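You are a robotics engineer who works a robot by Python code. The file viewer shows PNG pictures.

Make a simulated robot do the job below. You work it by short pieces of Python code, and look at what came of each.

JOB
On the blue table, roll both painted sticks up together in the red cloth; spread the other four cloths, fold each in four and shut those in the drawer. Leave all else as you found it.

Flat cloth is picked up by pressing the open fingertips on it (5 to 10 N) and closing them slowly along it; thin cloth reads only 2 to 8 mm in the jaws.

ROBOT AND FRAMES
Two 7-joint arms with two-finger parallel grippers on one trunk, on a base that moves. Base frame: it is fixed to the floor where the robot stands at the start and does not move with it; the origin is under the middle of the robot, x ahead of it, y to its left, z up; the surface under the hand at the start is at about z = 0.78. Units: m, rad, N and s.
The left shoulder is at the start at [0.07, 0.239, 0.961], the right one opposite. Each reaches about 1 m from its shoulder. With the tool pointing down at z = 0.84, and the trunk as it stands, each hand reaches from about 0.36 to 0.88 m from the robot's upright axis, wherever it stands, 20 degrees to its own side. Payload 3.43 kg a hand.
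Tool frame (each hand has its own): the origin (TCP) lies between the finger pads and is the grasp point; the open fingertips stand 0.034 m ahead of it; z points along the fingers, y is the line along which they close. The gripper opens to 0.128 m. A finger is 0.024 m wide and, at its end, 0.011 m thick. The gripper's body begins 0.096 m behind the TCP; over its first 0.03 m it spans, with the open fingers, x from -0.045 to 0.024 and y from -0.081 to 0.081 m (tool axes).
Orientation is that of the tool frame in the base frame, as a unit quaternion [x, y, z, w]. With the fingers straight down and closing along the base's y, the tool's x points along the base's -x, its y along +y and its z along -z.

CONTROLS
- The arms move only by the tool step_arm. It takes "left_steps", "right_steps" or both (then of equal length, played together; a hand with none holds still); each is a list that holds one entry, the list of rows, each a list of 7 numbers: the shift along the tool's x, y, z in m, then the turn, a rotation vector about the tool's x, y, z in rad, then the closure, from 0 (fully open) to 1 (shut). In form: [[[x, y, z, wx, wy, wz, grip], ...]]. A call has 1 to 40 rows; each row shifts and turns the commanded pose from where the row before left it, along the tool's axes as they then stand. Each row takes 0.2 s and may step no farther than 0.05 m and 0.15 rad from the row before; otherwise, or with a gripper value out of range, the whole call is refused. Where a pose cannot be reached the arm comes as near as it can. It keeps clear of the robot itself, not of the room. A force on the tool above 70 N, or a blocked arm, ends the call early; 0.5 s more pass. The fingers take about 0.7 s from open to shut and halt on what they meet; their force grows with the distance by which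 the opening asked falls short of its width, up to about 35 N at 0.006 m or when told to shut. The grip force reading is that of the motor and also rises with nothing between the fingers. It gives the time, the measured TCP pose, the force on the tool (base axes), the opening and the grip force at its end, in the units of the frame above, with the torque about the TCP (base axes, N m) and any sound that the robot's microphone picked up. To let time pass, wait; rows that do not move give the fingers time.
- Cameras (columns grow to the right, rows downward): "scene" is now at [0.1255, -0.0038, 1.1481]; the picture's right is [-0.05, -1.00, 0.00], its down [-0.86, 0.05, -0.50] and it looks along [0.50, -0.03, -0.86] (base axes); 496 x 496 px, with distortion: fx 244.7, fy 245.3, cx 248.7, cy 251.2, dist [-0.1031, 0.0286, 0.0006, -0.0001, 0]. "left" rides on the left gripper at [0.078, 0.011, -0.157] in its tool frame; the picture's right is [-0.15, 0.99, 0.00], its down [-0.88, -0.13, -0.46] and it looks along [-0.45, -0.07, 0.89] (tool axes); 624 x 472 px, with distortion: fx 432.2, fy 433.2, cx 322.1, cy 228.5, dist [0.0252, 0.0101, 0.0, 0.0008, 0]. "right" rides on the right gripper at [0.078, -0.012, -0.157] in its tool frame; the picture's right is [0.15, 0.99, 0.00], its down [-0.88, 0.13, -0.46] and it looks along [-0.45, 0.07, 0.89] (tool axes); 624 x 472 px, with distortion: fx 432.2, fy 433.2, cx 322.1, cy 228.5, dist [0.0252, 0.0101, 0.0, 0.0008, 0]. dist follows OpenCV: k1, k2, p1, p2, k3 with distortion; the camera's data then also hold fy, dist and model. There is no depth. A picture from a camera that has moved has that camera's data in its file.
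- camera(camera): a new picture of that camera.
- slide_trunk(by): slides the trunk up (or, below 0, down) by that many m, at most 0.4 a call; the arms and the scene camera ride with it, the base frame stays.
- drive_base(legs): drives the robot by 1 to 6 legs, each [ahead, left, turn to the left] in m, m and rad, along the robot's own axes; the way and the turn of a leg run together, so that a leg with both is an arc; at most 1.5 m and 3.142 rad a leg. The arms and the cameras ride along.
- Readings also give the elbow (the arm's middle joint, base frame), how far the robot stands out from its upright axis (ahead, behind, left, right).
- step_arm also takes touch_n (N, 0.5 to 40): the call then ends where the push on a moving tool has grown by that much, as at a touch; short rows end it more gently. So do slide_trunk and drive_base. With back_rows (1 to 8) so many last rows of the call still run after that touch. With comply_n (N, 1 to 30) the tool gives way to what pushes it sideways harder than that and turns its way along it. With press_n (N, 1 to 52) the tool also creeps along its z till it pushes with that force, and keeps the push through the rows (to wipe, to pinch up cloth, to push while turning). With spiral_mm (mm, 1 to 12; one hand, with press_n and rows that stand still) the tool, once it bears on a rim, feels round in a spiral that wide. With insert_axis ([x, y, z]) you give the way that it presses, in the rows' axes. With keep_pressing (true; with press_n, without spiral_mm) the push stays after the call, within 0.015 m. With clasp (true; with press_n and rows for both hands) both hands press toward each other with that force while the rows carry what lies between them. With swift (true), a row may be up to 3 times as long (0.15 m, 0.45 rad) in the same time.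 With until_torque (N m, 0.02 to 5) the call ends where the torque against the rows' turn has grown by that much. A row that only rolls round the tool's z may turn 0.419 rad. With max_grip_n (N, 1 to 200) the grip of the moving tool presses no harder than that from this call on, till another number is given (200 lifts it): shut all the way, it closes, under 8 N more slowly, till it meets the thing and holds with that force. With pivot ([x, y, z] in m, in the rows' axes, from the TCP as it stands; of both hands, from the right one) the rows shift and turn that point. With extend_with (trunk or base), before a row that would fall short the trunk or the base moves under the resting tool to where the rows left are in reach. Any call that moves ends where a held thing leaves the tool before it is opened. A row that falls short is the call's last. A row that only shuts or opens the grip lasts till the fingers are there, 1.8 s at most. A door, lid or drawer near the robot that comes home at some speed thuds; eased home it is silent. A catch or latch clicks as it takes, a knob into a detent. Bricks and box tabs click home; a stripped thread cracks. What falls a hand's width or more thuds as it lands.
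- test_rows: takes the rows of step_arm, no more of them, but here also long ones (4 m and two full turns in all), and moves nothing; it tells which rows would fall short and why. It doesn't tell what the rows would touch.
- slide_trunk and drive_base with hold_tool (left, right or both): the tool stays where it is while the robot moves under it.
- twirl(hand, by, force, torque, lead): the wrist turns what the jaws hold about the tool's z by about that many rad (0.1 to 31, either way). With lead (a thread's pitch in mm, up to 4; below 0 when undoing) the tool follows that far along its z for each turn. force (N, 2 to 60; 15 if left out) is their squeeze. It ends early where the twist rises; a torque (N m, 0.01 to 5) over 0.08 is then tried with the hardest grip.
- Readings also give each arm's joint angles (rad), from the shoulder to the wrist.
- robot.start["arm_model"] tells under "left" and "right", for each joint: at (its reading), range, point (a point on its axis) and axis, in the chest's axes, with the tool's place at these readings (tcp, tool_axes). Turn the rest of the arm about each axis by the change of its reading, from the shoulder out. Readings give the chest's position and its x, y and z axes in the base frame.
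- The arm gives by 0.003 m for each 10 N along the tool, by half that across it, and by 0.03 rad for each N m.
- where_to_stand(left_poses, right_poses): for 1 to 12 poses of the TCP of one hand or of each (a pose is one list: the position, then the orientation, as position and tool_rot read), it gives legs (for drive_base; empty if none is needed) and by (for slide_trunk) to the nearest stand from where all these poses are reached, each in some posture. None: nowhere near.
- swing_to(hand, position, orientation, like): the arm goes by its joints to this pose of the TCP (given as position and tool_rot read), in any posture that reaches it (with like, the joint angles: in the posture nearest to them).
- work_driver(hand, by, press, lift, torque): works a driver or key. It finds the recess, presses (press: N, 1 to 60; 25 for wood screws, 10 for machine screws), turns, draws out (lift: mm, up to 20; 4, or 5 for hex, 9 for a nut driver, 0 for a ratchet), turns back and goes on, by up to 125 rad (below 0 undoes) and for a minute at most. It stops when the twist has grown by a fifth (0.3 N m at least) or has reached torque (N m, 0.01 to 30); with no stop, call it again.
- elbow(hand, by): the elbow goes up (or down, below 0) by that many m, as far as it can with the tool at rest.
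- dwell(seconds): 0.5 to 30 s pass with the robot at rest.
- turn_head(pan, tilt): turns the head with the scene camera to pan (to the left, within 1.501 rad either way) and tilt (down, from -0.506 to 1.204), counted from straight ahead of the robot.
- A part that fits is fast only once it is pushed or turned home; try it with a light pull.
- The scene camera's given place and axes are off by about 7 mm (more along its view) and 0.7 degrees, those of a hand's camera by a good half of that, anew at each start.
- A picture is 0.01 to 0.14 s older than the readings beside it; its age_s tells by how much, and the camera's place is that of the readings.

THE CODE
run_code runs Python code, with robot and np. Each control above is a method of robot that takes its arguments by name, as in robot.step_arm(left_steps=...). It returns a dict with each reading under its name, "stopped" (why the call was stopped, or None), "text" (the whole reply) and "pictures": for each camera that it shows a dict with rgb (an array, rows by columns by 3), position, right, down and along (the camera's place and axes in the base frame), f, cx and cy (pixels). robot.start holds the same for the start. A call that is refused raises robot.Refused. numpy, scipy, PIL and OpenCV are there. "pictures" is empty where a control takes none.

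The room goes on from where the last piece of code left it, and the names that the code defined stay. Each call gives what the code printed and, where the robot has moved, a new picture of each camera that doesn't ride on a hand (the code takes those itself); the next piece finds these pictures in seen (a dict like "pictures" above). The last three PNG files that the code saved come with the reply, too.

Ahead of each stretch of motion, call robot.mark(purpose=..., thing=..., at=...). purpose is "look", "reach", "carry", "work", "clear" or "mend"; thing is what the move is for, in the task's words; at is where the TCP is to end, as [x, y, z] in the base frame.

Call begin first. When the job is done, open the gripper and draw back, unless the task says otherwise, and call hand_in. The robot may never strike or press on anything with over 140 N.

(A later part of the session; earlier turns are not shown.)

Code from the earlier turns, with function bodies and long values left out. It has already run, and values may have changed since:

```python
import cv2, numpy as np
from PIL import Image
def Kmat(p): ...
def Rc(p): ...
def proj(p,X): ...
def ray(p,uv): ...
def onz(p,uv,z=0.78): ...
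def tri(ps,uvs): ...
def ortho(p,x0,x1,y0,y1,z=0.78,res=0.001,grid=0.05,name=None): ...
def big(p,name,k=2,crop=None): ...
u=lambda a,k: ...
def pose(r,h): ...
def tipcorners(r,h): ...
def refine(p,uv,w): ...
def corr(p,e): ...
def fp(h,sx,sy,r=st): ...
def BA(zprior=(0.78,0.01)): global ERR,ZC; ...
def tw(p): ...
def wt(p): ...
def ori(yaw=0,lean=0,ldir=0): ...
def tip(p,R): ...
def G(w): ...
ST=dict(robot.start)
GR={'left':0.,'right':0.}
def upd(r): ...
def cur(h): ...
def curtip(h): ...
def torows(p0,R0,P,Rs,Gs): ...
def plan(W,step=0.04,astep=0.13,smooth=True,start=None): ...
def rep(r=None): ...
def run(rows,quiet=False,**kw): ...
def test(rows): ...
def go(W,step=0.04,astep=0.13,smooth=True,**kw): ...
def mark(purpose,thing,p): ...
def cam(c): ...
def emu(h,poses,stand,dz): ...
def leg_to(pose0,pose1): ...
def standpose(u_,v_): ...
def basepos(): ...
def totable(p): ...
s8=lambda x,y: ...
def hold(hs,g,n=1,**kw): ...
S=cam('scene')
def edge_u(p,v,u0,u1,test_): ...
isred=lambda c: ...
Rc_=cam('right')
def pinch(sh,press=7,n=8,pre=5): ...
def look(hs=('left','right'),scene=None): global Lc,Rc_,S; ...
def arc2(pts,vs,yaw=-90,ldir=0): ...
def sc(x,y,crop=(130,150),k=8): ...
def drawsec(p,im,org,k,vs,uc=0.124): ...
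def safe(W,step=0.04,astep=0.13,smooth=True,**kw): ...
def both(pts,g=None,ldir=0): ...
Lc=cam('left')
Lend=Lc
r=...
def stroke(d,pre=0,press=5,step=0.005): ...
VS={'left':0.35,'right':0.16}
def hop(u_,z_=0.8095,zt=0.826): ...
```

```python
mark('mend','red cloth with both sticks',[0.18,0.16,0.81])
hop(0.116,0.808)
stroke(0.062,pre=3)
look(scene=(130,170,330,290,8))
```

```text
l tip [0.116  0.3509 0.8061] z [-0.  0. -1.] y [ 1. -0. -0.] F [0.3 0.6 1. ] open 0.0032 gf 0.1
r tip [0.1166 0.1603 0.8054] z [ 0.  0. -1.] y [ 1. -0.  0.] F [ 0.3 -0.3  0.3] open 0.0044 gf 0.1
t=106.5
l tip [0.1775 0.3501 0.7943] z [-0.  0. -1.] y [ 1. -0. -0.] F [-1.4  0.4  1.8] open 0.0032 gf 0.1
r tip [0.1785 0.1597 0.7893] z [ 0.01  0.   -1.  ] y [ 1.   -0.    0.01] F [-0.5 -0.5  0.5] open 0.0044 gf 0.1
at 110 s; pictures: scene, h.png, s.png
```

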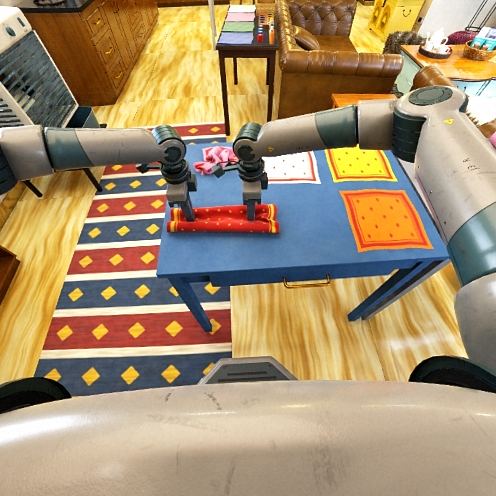

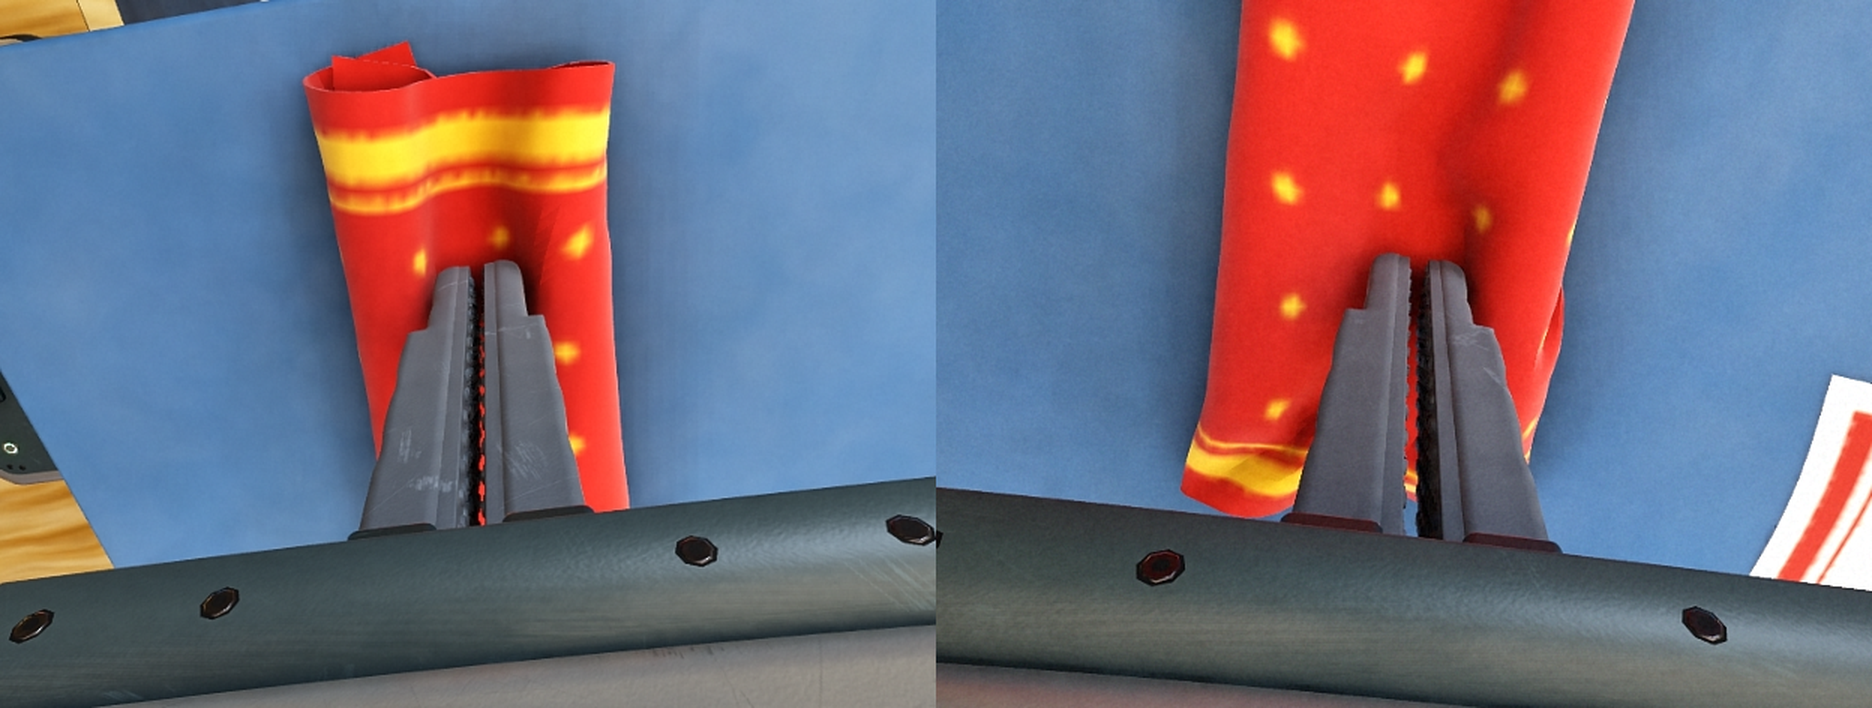

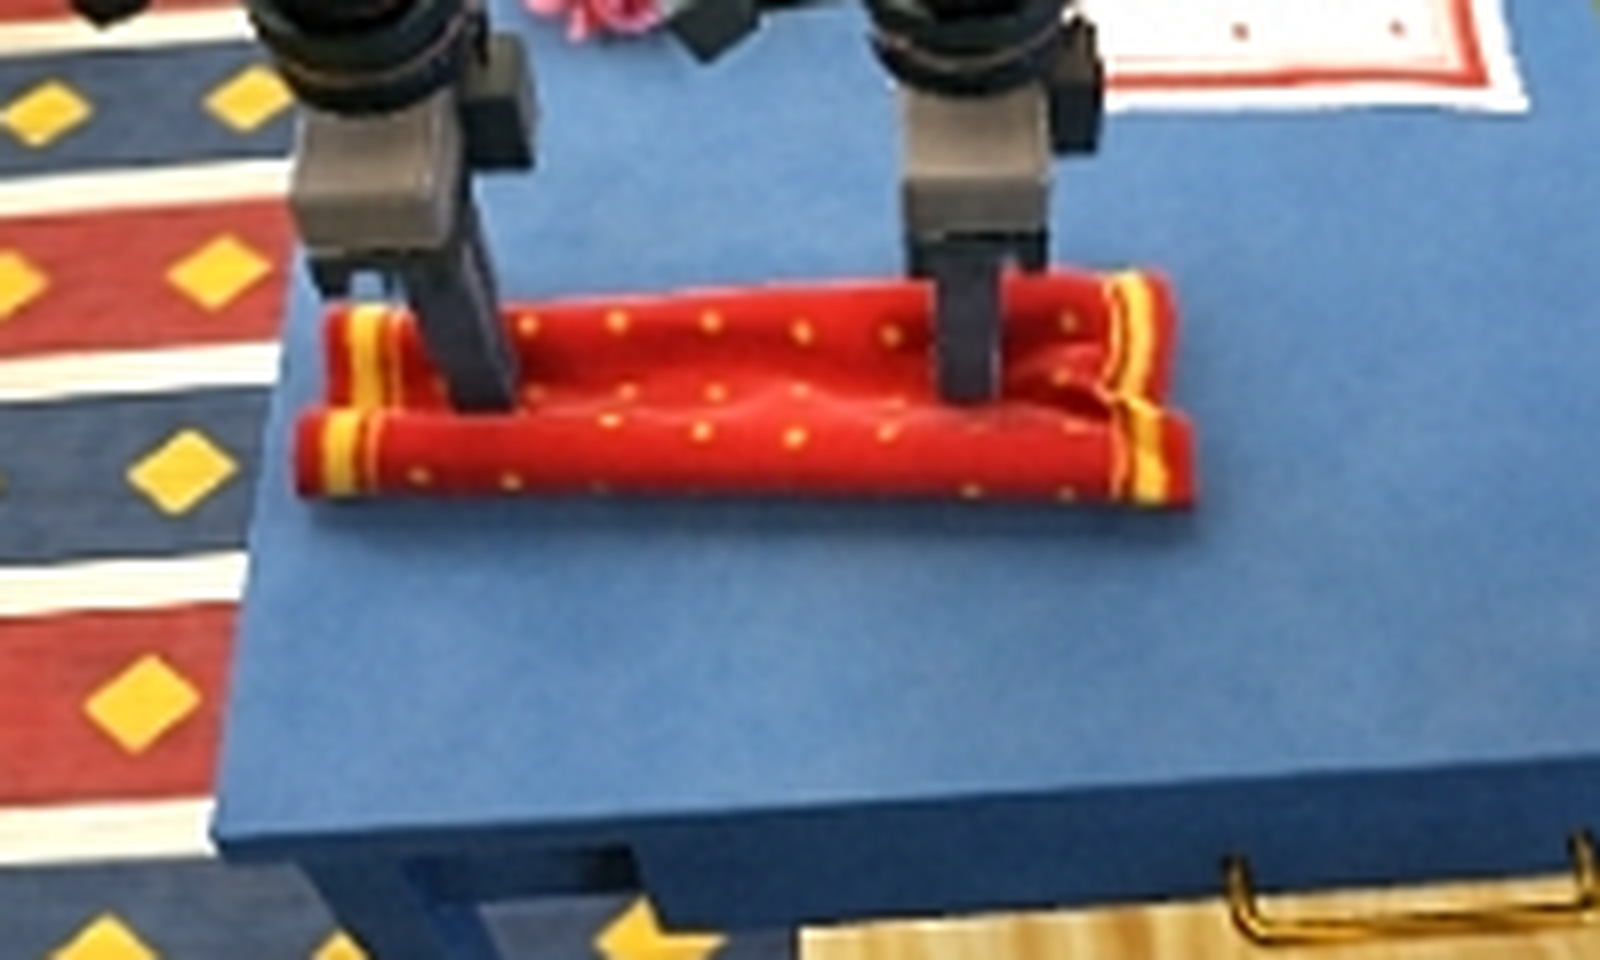

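```python
def pairmap(u0,u1,v0=0.04,v1=0.47,z=0.797,res=0.0004,name='a.png'):
    a=ortho(Lc,u0,u1,v0,v1,z=z,res=res,grid=0.02);b=ortho(Rc_,u0,u1,v0,v1,z=z,res=res,grid=0.02);c=ortho(S,u0,u1,v0,v1,z=z,res=res,grid=0.02)
    Image.fromarray(np.vstack([a,b,c])).save(name)
pairmap(0.09,0.26)
```

```text
at 110 s; pictures: a.png
```

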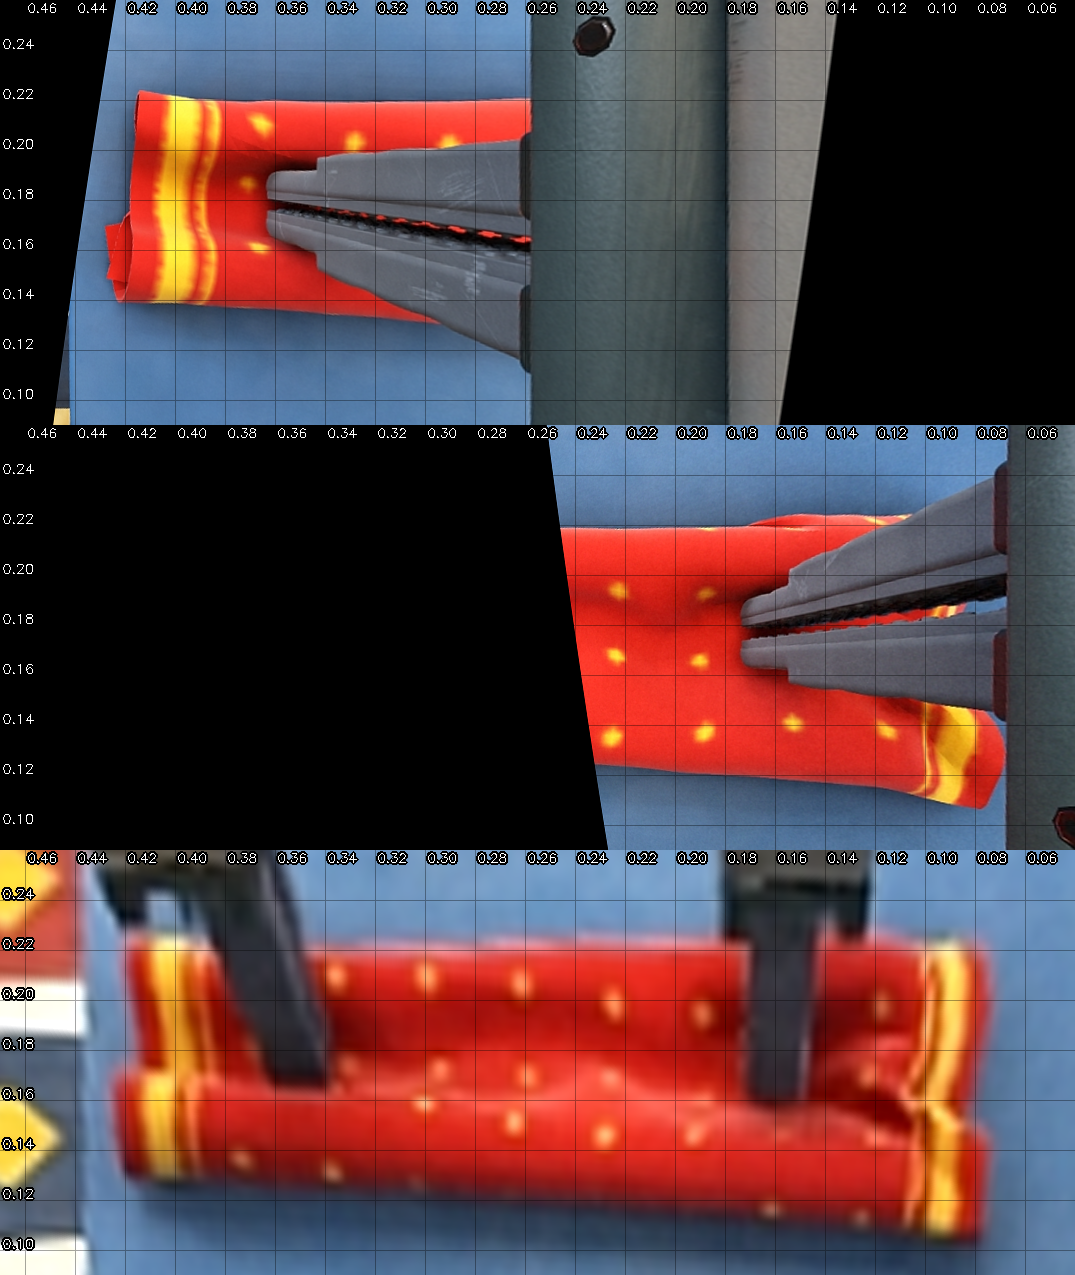

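```python
def hop2(U,z_=0.8105,zt=0.828,g=None):
    W={h:[([curtip(h)[0],VS[h],zt-0.004],None,None),([U[h]+0.1*(curtip(h)[0]-U[h]),VS[h],zt+0.003],None,g),([U[h],VS[h],z_],ori(-90),None)] for h in VS}
    return safe(W,step=[0.014,0.02,0.01])
def stroke2(D,pre=0,press=5,step=0.005):
    n=int(round(max(abs(d) for d in D.values())/step));rows={}
    for h in D:
        p,R=cur(h);e=R.inv().apply([D[h]/n,0,0])
        rows[h]=[[0,0,0,0,0,0,GR[h]]]*pre+[[float(e[0]),float(e[1]),0,0,0,0,GR[h]]]*n
    r=run(rows,press_n=press,quiet=True);rep(r);return r
mark('mend','red cloth with both sticks',[0.165,0.16,0.81])
hop2({'left':0.142,'right':0.126},z_=0.810,g=G(0.008))
stroke2({'left':0,'right':0.001,},pre=4,step=0.001)
if min(ST[h+'_contact_force'][2] for h in VS)>2.5: stroke2({'left':0.036,'right':0.040})
look(scene=(130,170,330,290,8))
```

```text
l tip [0.1434 0.3502 0.81  ] z [ 0.  0. -1.] y [ 1. -0.  0.] F [0.  0.2 1.1] open 0.0067 gf 0.1
r tip [0.1268 0.1604 0.8099] z [-0. -0. -1.] y [ 1. -0. -0.] F [-0.1  0.5  0.1] open 0.0067 gf 0.0
t=112.8
l tip [0.1436 0.3501 0.8083] z [ 0.01  0.   -1.  ] y [ 1.   -0.    0.01] F [1.  0.2 5.5] open 0.0067 gf 0.8
r tip [0.1275 0.1605 0.8073] z [-0. -0. -1.] y [ 1. -0. -0.] F [0.3 0.3 6.2] open 0.0069 gf 0.1
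l tip [0.1786 0.3502 0.8093] z [ 0.  0. -1.] y [1.   0.01 0.  ] F [-1.9  1.   6.8] open 0.0069 gf 0.8
r tip [0.1672 0.1598 0.8081] z [-0. -0. -1.] y [ 1. -0. -0.] F [-1.7 -0.5  7.4] open 0.0069 gf 0.7
at 116 s; pictures: scene, h.png, s.png
```

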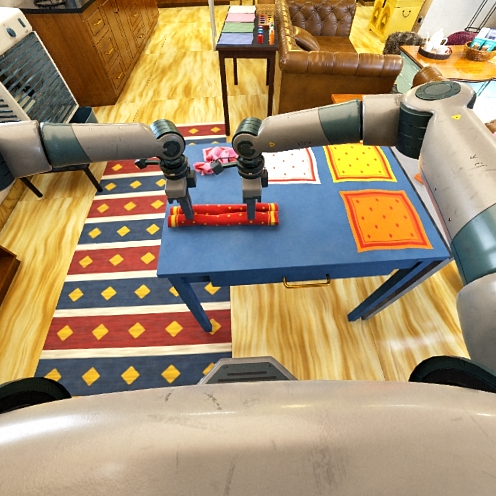

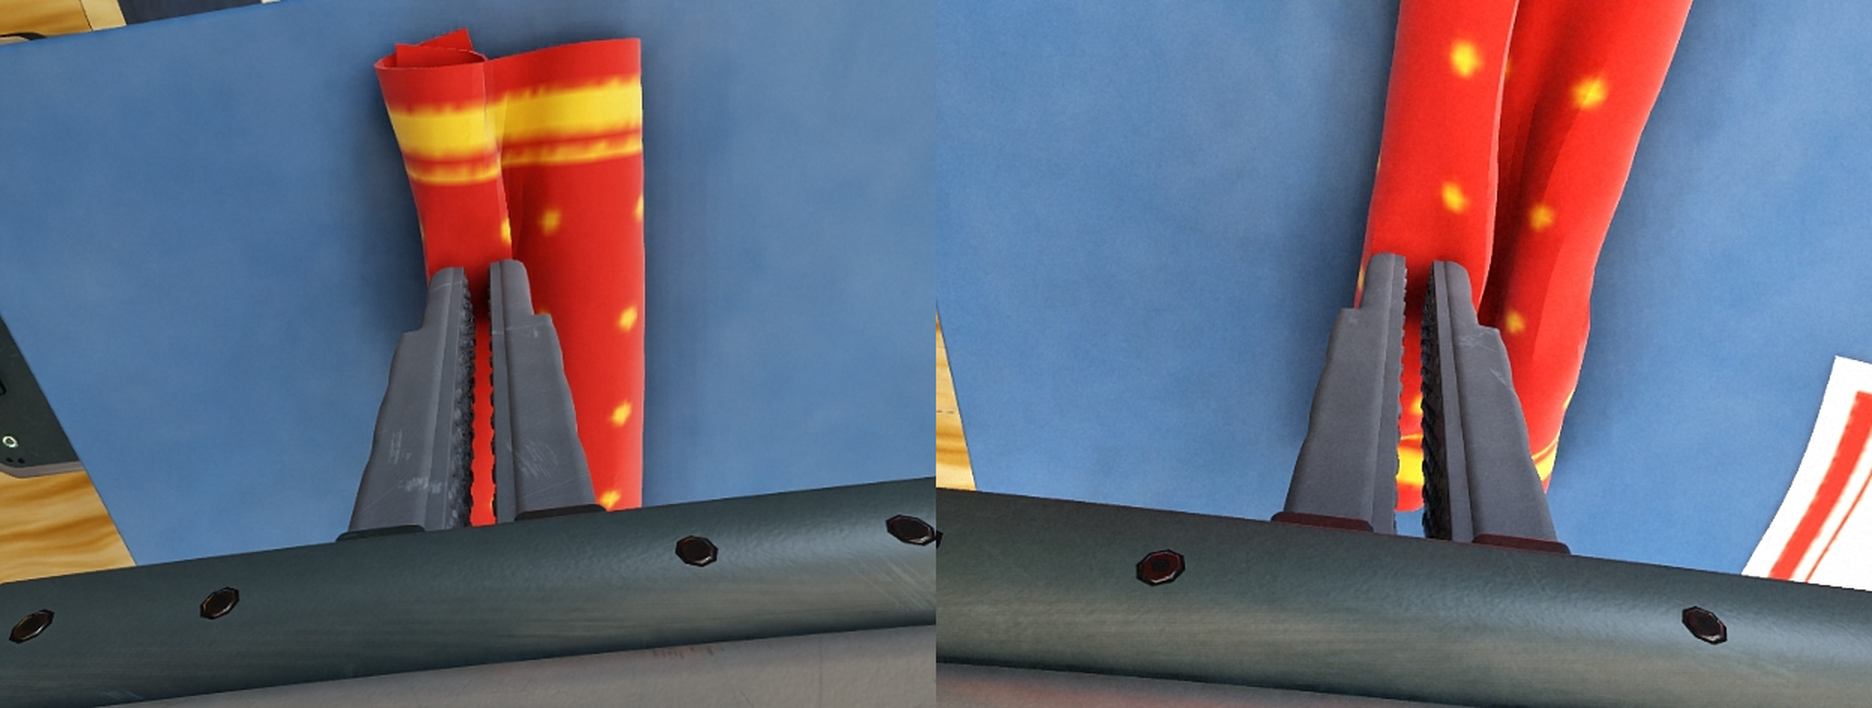

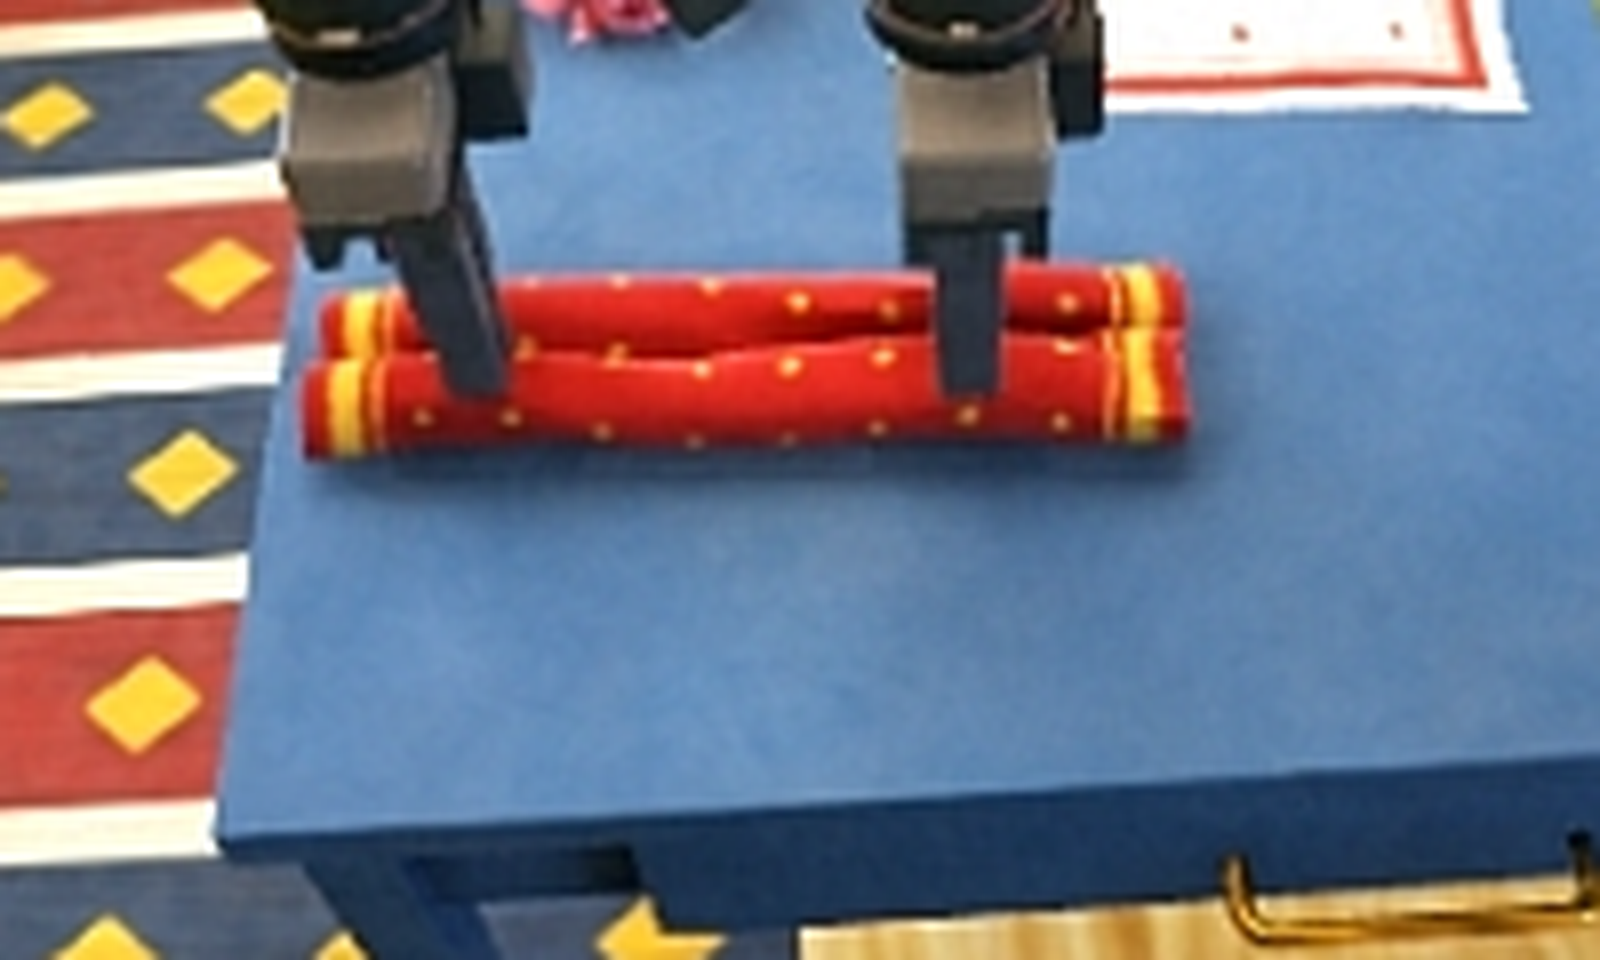

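```python
pairmap(0.11,0.26,z=0.80)
print('stick ends seen earlier from the side:',onz(Lend,[u((620,403),2),u((700,400),2)],0.797))
```

```text
stick ends seen earlier from the side: [[0.07457599 0.41785037 0.797     ]
 [0.09942302 0.40152364 0.797     ]]
at 116 s; pictures: a.png
```

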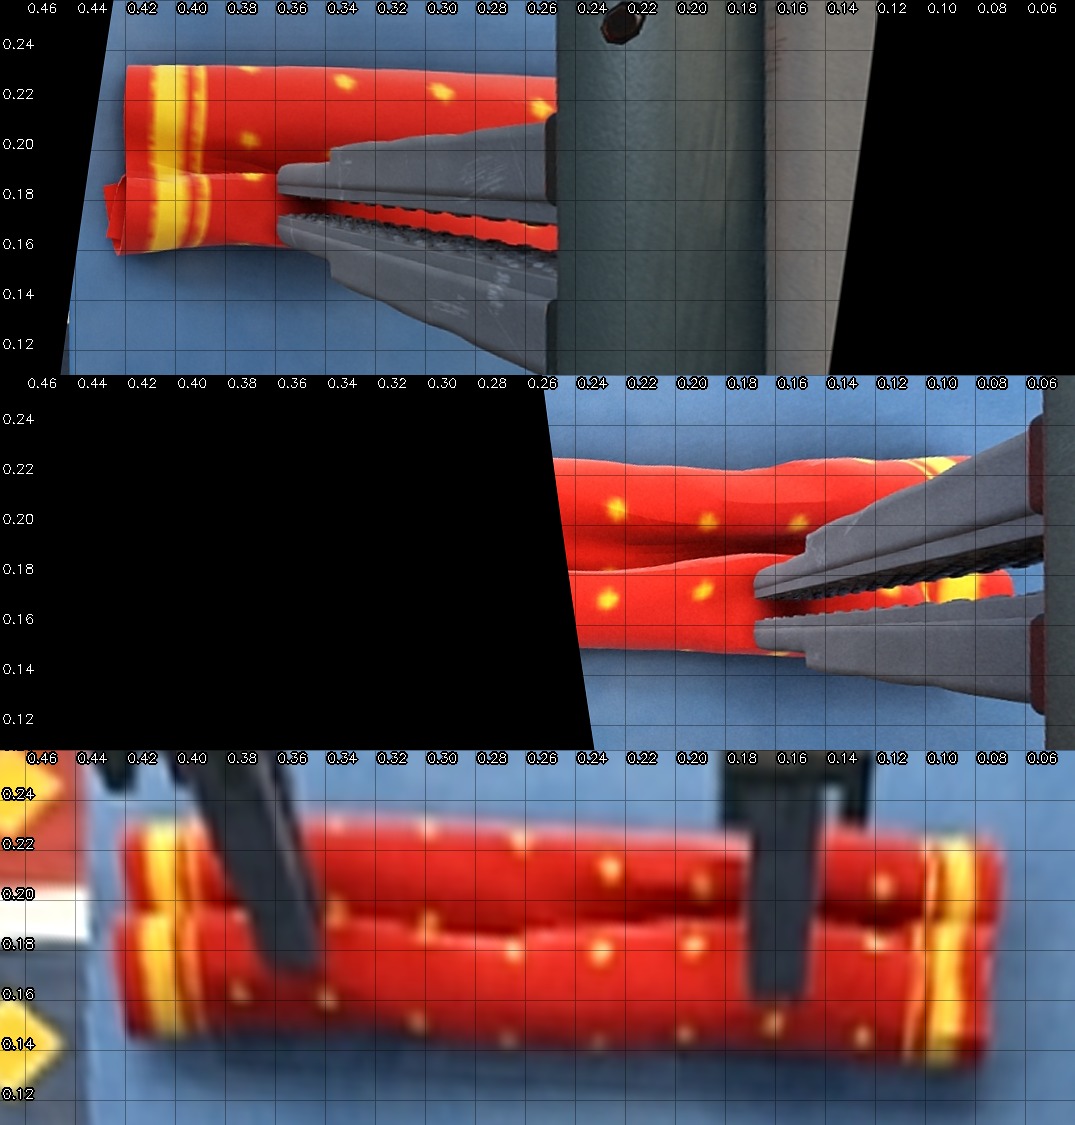

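```python
VS={'left':0.416,'right':0.088};U={'left':0.174,'right':0.166}
W={h:[([curtip(h)[0],curtip(h)[1],0.828],None,None),([U[h],VS[h],0.832],None,G(0.042)),([U[h],VS[h],0.815],None,None),([U[h],VS[h],0.7925],None,None)] for h in VS}
mark('mend','red cloth',[0.166,0.088,0.7925])
r=safe(W,step=[0.014,0.02,0.012,0.01]);look()
Image.open('h.png').save('a.png')
r=run({h:[[0,0,0.0001*(-1)**i,0,0,0,G(w)] for i,w in enumerate((0.034,0.026,0.018,0.01,0.004,0))]+[[0,0,0,0,0,0,1.0]] for h in VS},quiet=True);rep(r);look()
```

```text
l tip [0.1744 0.417  0.7898] z [ 0.    0.01 -1.  ] y [1. 0. 0.] F [-0.1  0.6  1. ] open 0.0416 gf 0.1
r tip [0.1668 0.0886 0.7899] z [ 0.  0. -1.] y [ 1. -0.  0.] F [-0.3 -0.2  1.1] open 0.0419 gf 0.0
t=119.0
l tip [0.1745 0.4165 0.7895] z [ 0. -0. -1.] y [1. 0. 0.] F [-0.1  0.1  1.7] open 0.0023 gf 34.6
r tip [0.1665 0.0887 0.7894] z [-0.  0. -1.] y [ 1. -0. -0.] F [0.4 0.3 1.1] open 0.0028 gf 31.9
at 123 s; pictures: scene, a.png, h.png
```

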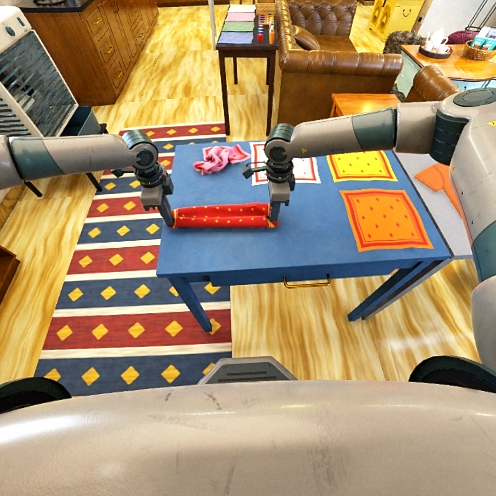

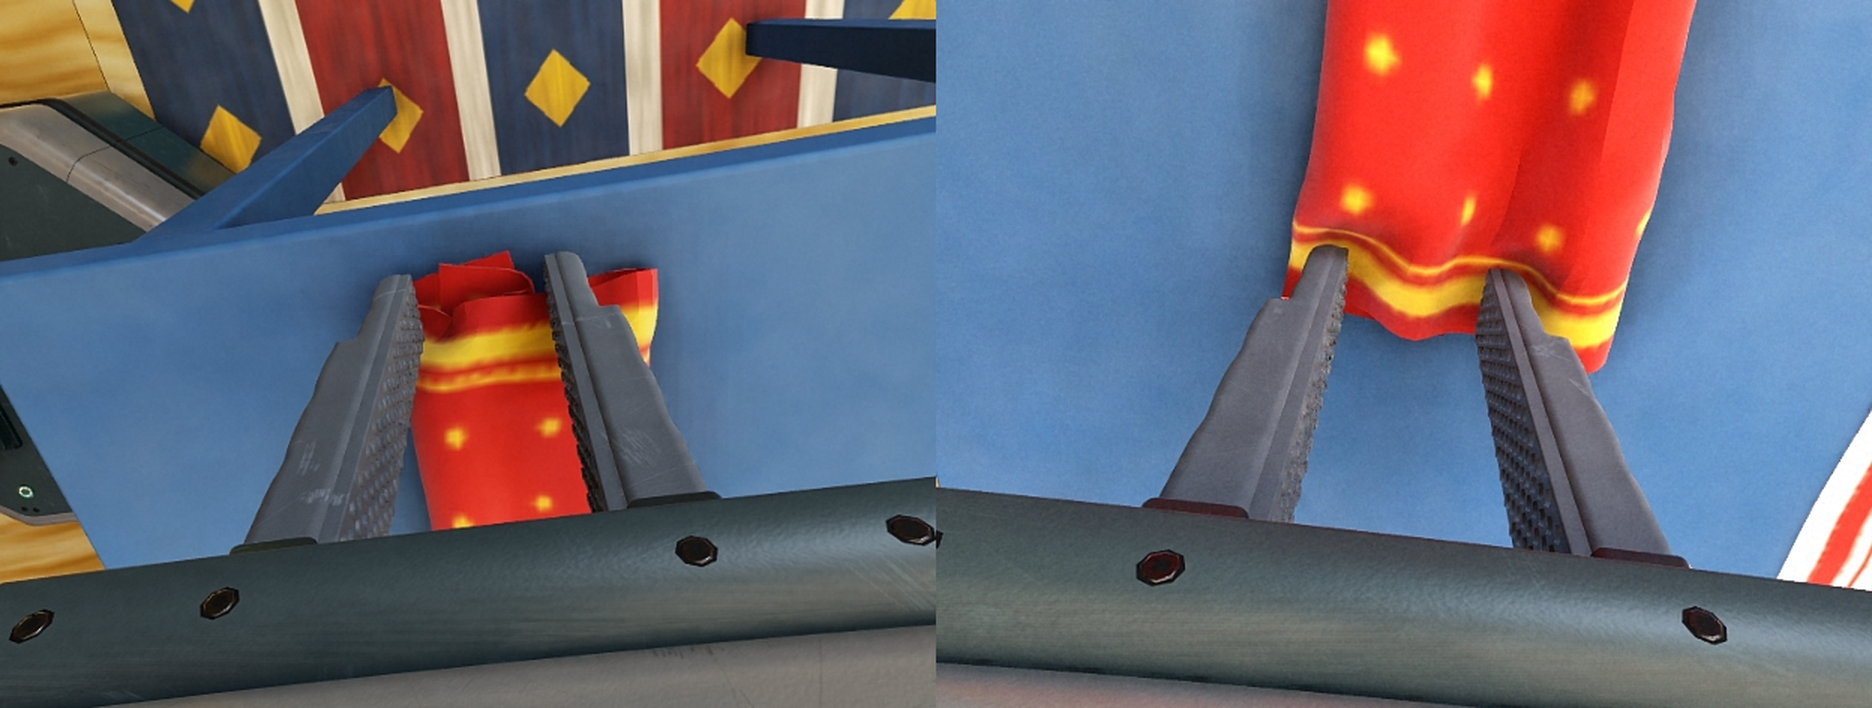

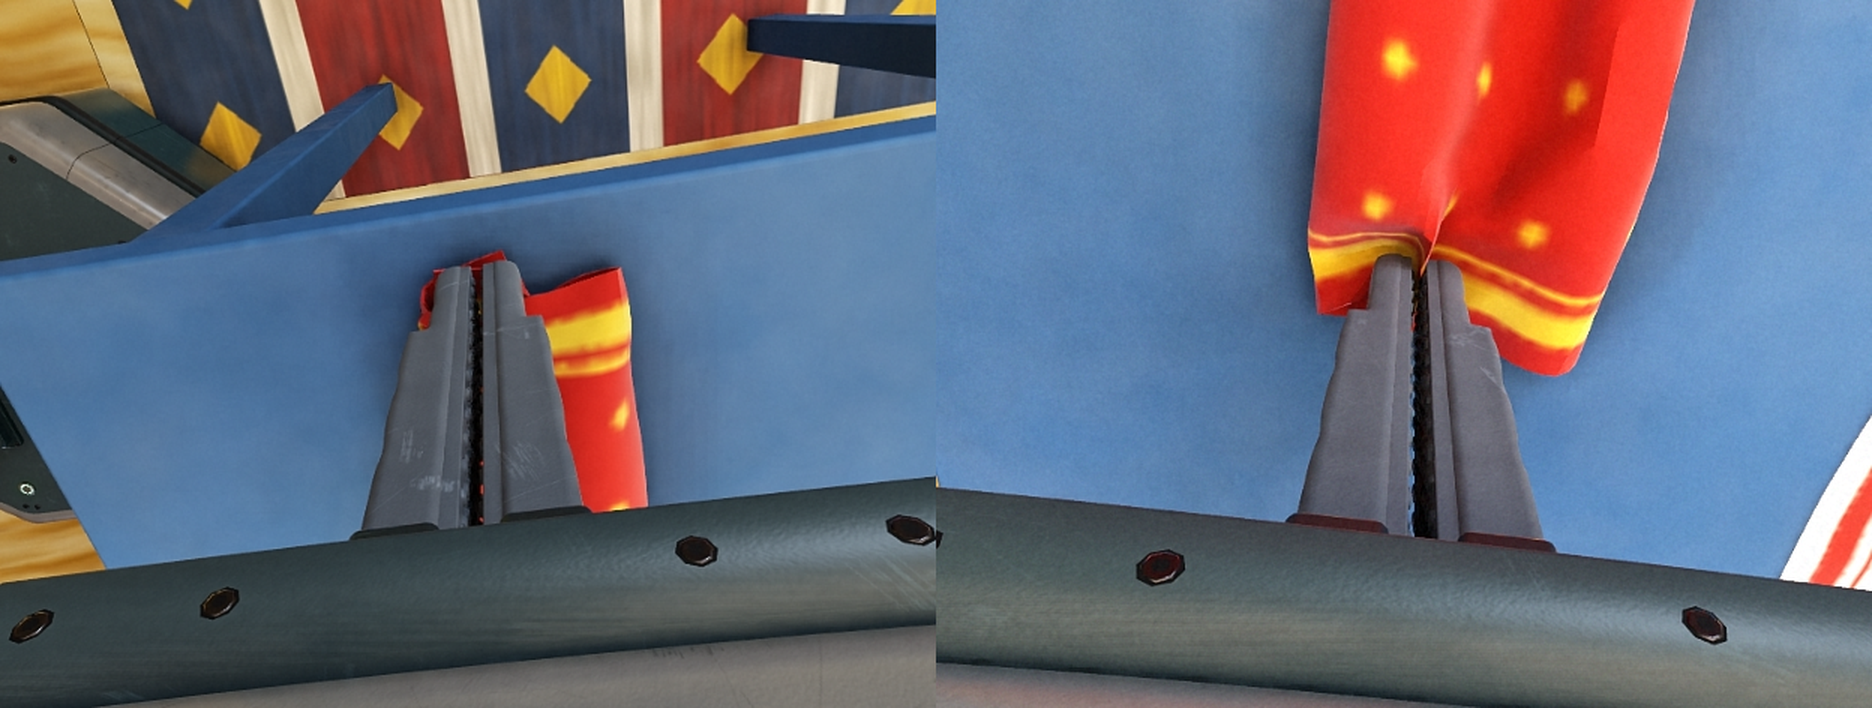

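```python
VS={'left':0.415,'right':0.090};DU={'left':0.003,'right':-0.003}
mark('mend','red cloth',[0.165,0.09,0.885])
r=safe(both([(0.17,0.83,0),(0.168,0.885,0)]),step=0.011);look(scene=(130,150,330,290,8))
```

```text
l tip [0.1713 0.4148 0.8848] z [-0.01  0.   -1.  ] y [ 1.    0.   -0.01] F [ 0.4  0.2 -0.5] open 0.0023 gf 34.8
r tip [0.1651 0.0899 0.8844] z [-0.  0. -1.] y [ 1. -0. -0.] F [ 0.3 -0.3 -0.8] open 0.0028 gf 32.3
t=125.6
at 126 s; pictures: scene, h.png, s.png
```

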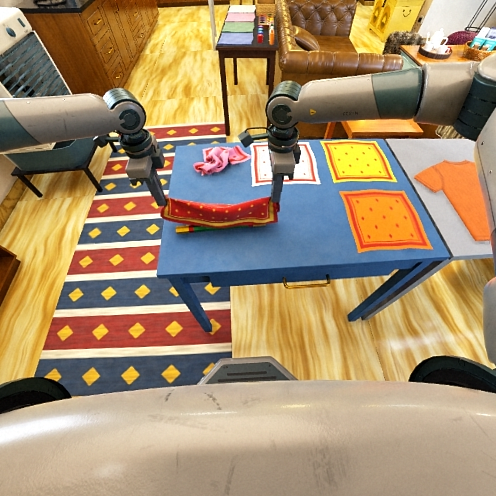

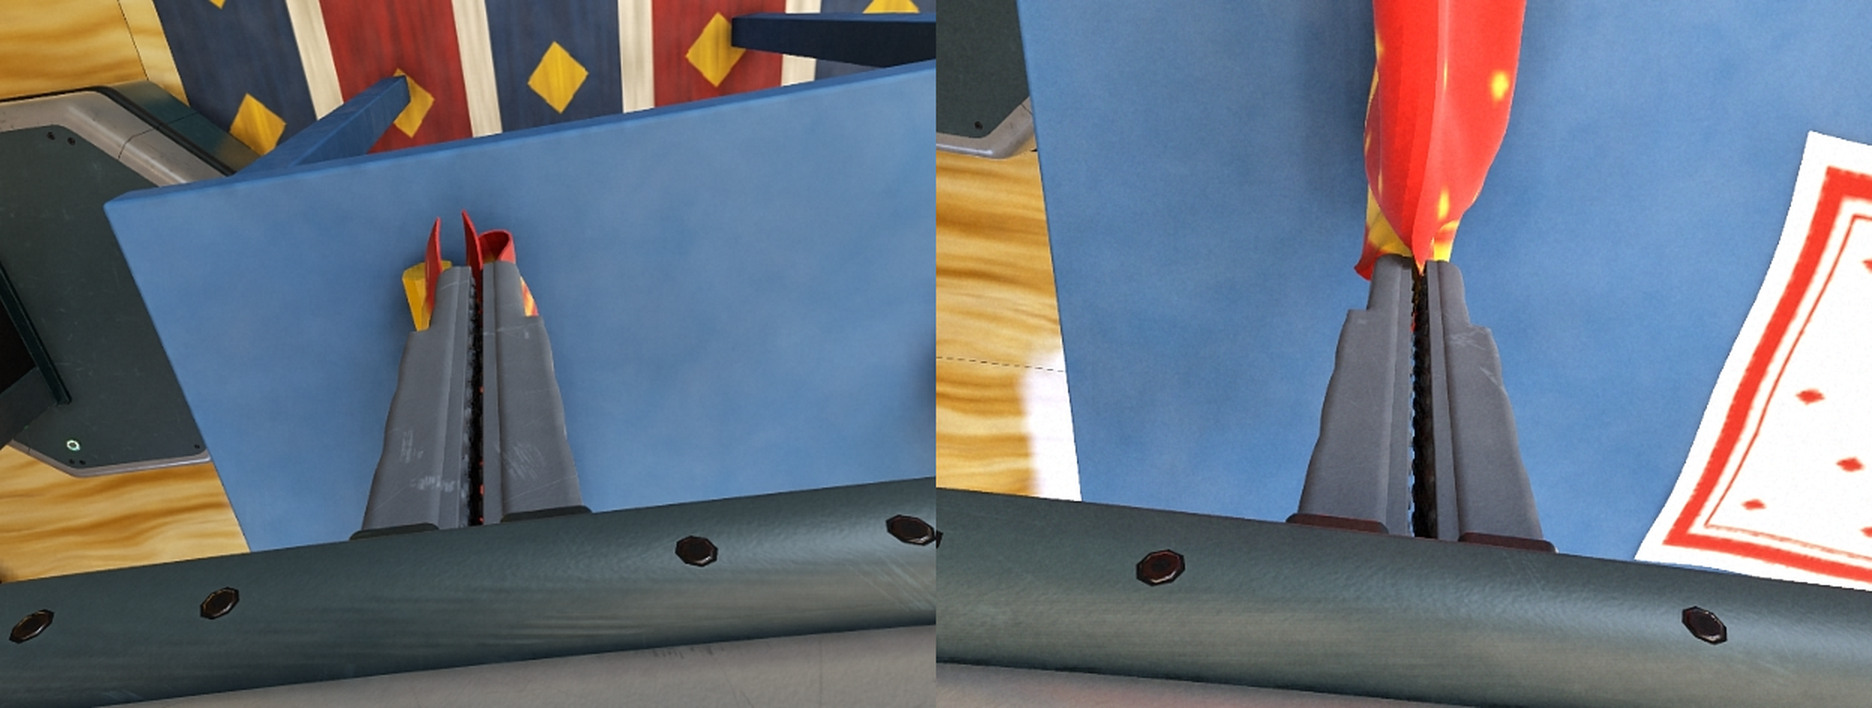

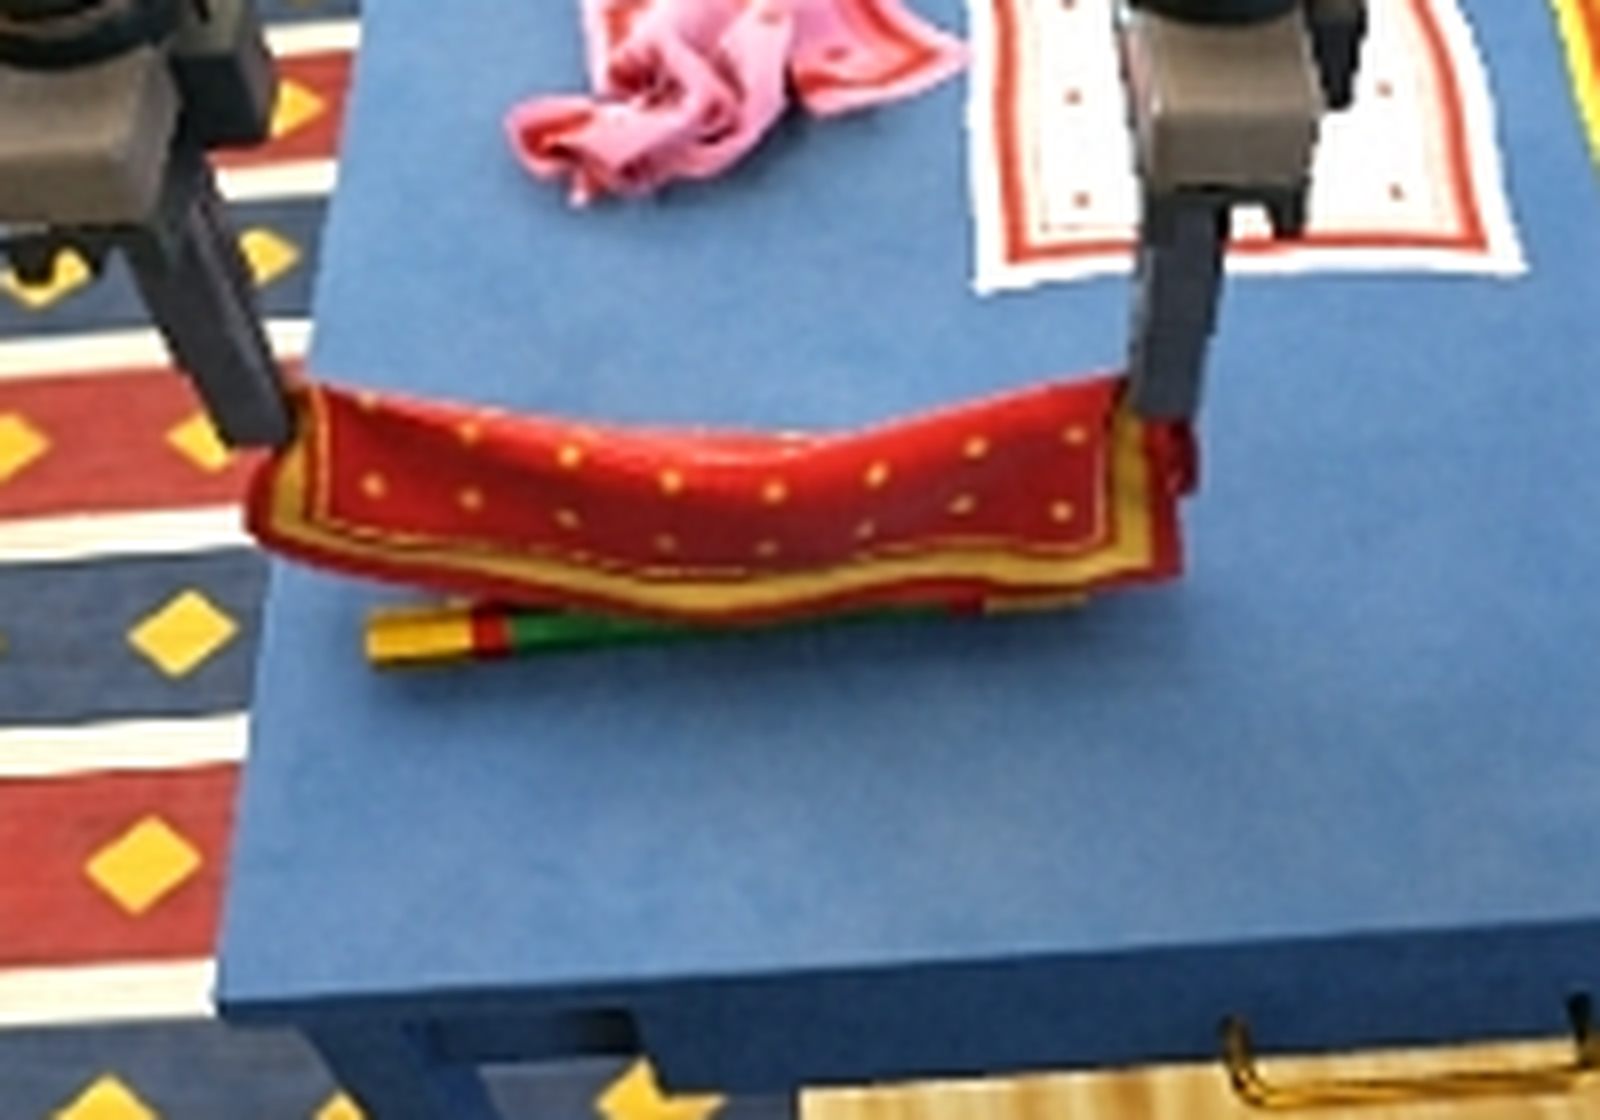

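```python
a=cv2.resize(Lc['rgb'][110:270,230:390],None,fx=6,fy=6,interpolation=cv2.INTER_CUBIC);b=cv2.resize(Rc_['rgb'][0:240,210:450],None,fx=4,fy=4,interpolation=cv2.INTER_CUBIC)
Image.fromarray(np.hstack([a,b])).save('a.png')
g=(255*(S['rgb'][185:250,150:295]/255.)**0.6).astype(np.uint8)
Image.fromarray(g).resize((145*12,65*12),Image.LANCZOS).save('b.png')
print(onz(S,[sc(370,640),sc(1085,598)],0.793))
print(tri([Lc,S],[u((437,218),1.5),sc(248,530)]),tri([Lc,S],[u((465,210),1.5),sc(248,530)]))
```

```text
[[0.14027056 0.39419297 0.793     ]
 [0.14357343 0.11496837 0.793     ]]
(array([0.15747306, 0.43060654, 0.84152147]), [0.0009, 0.0009]) (array([0.16621096, 0.43216465, 0.83344539]), [0.0017, 0.0017])
at 126 s; pictures: a.png, b.png
```

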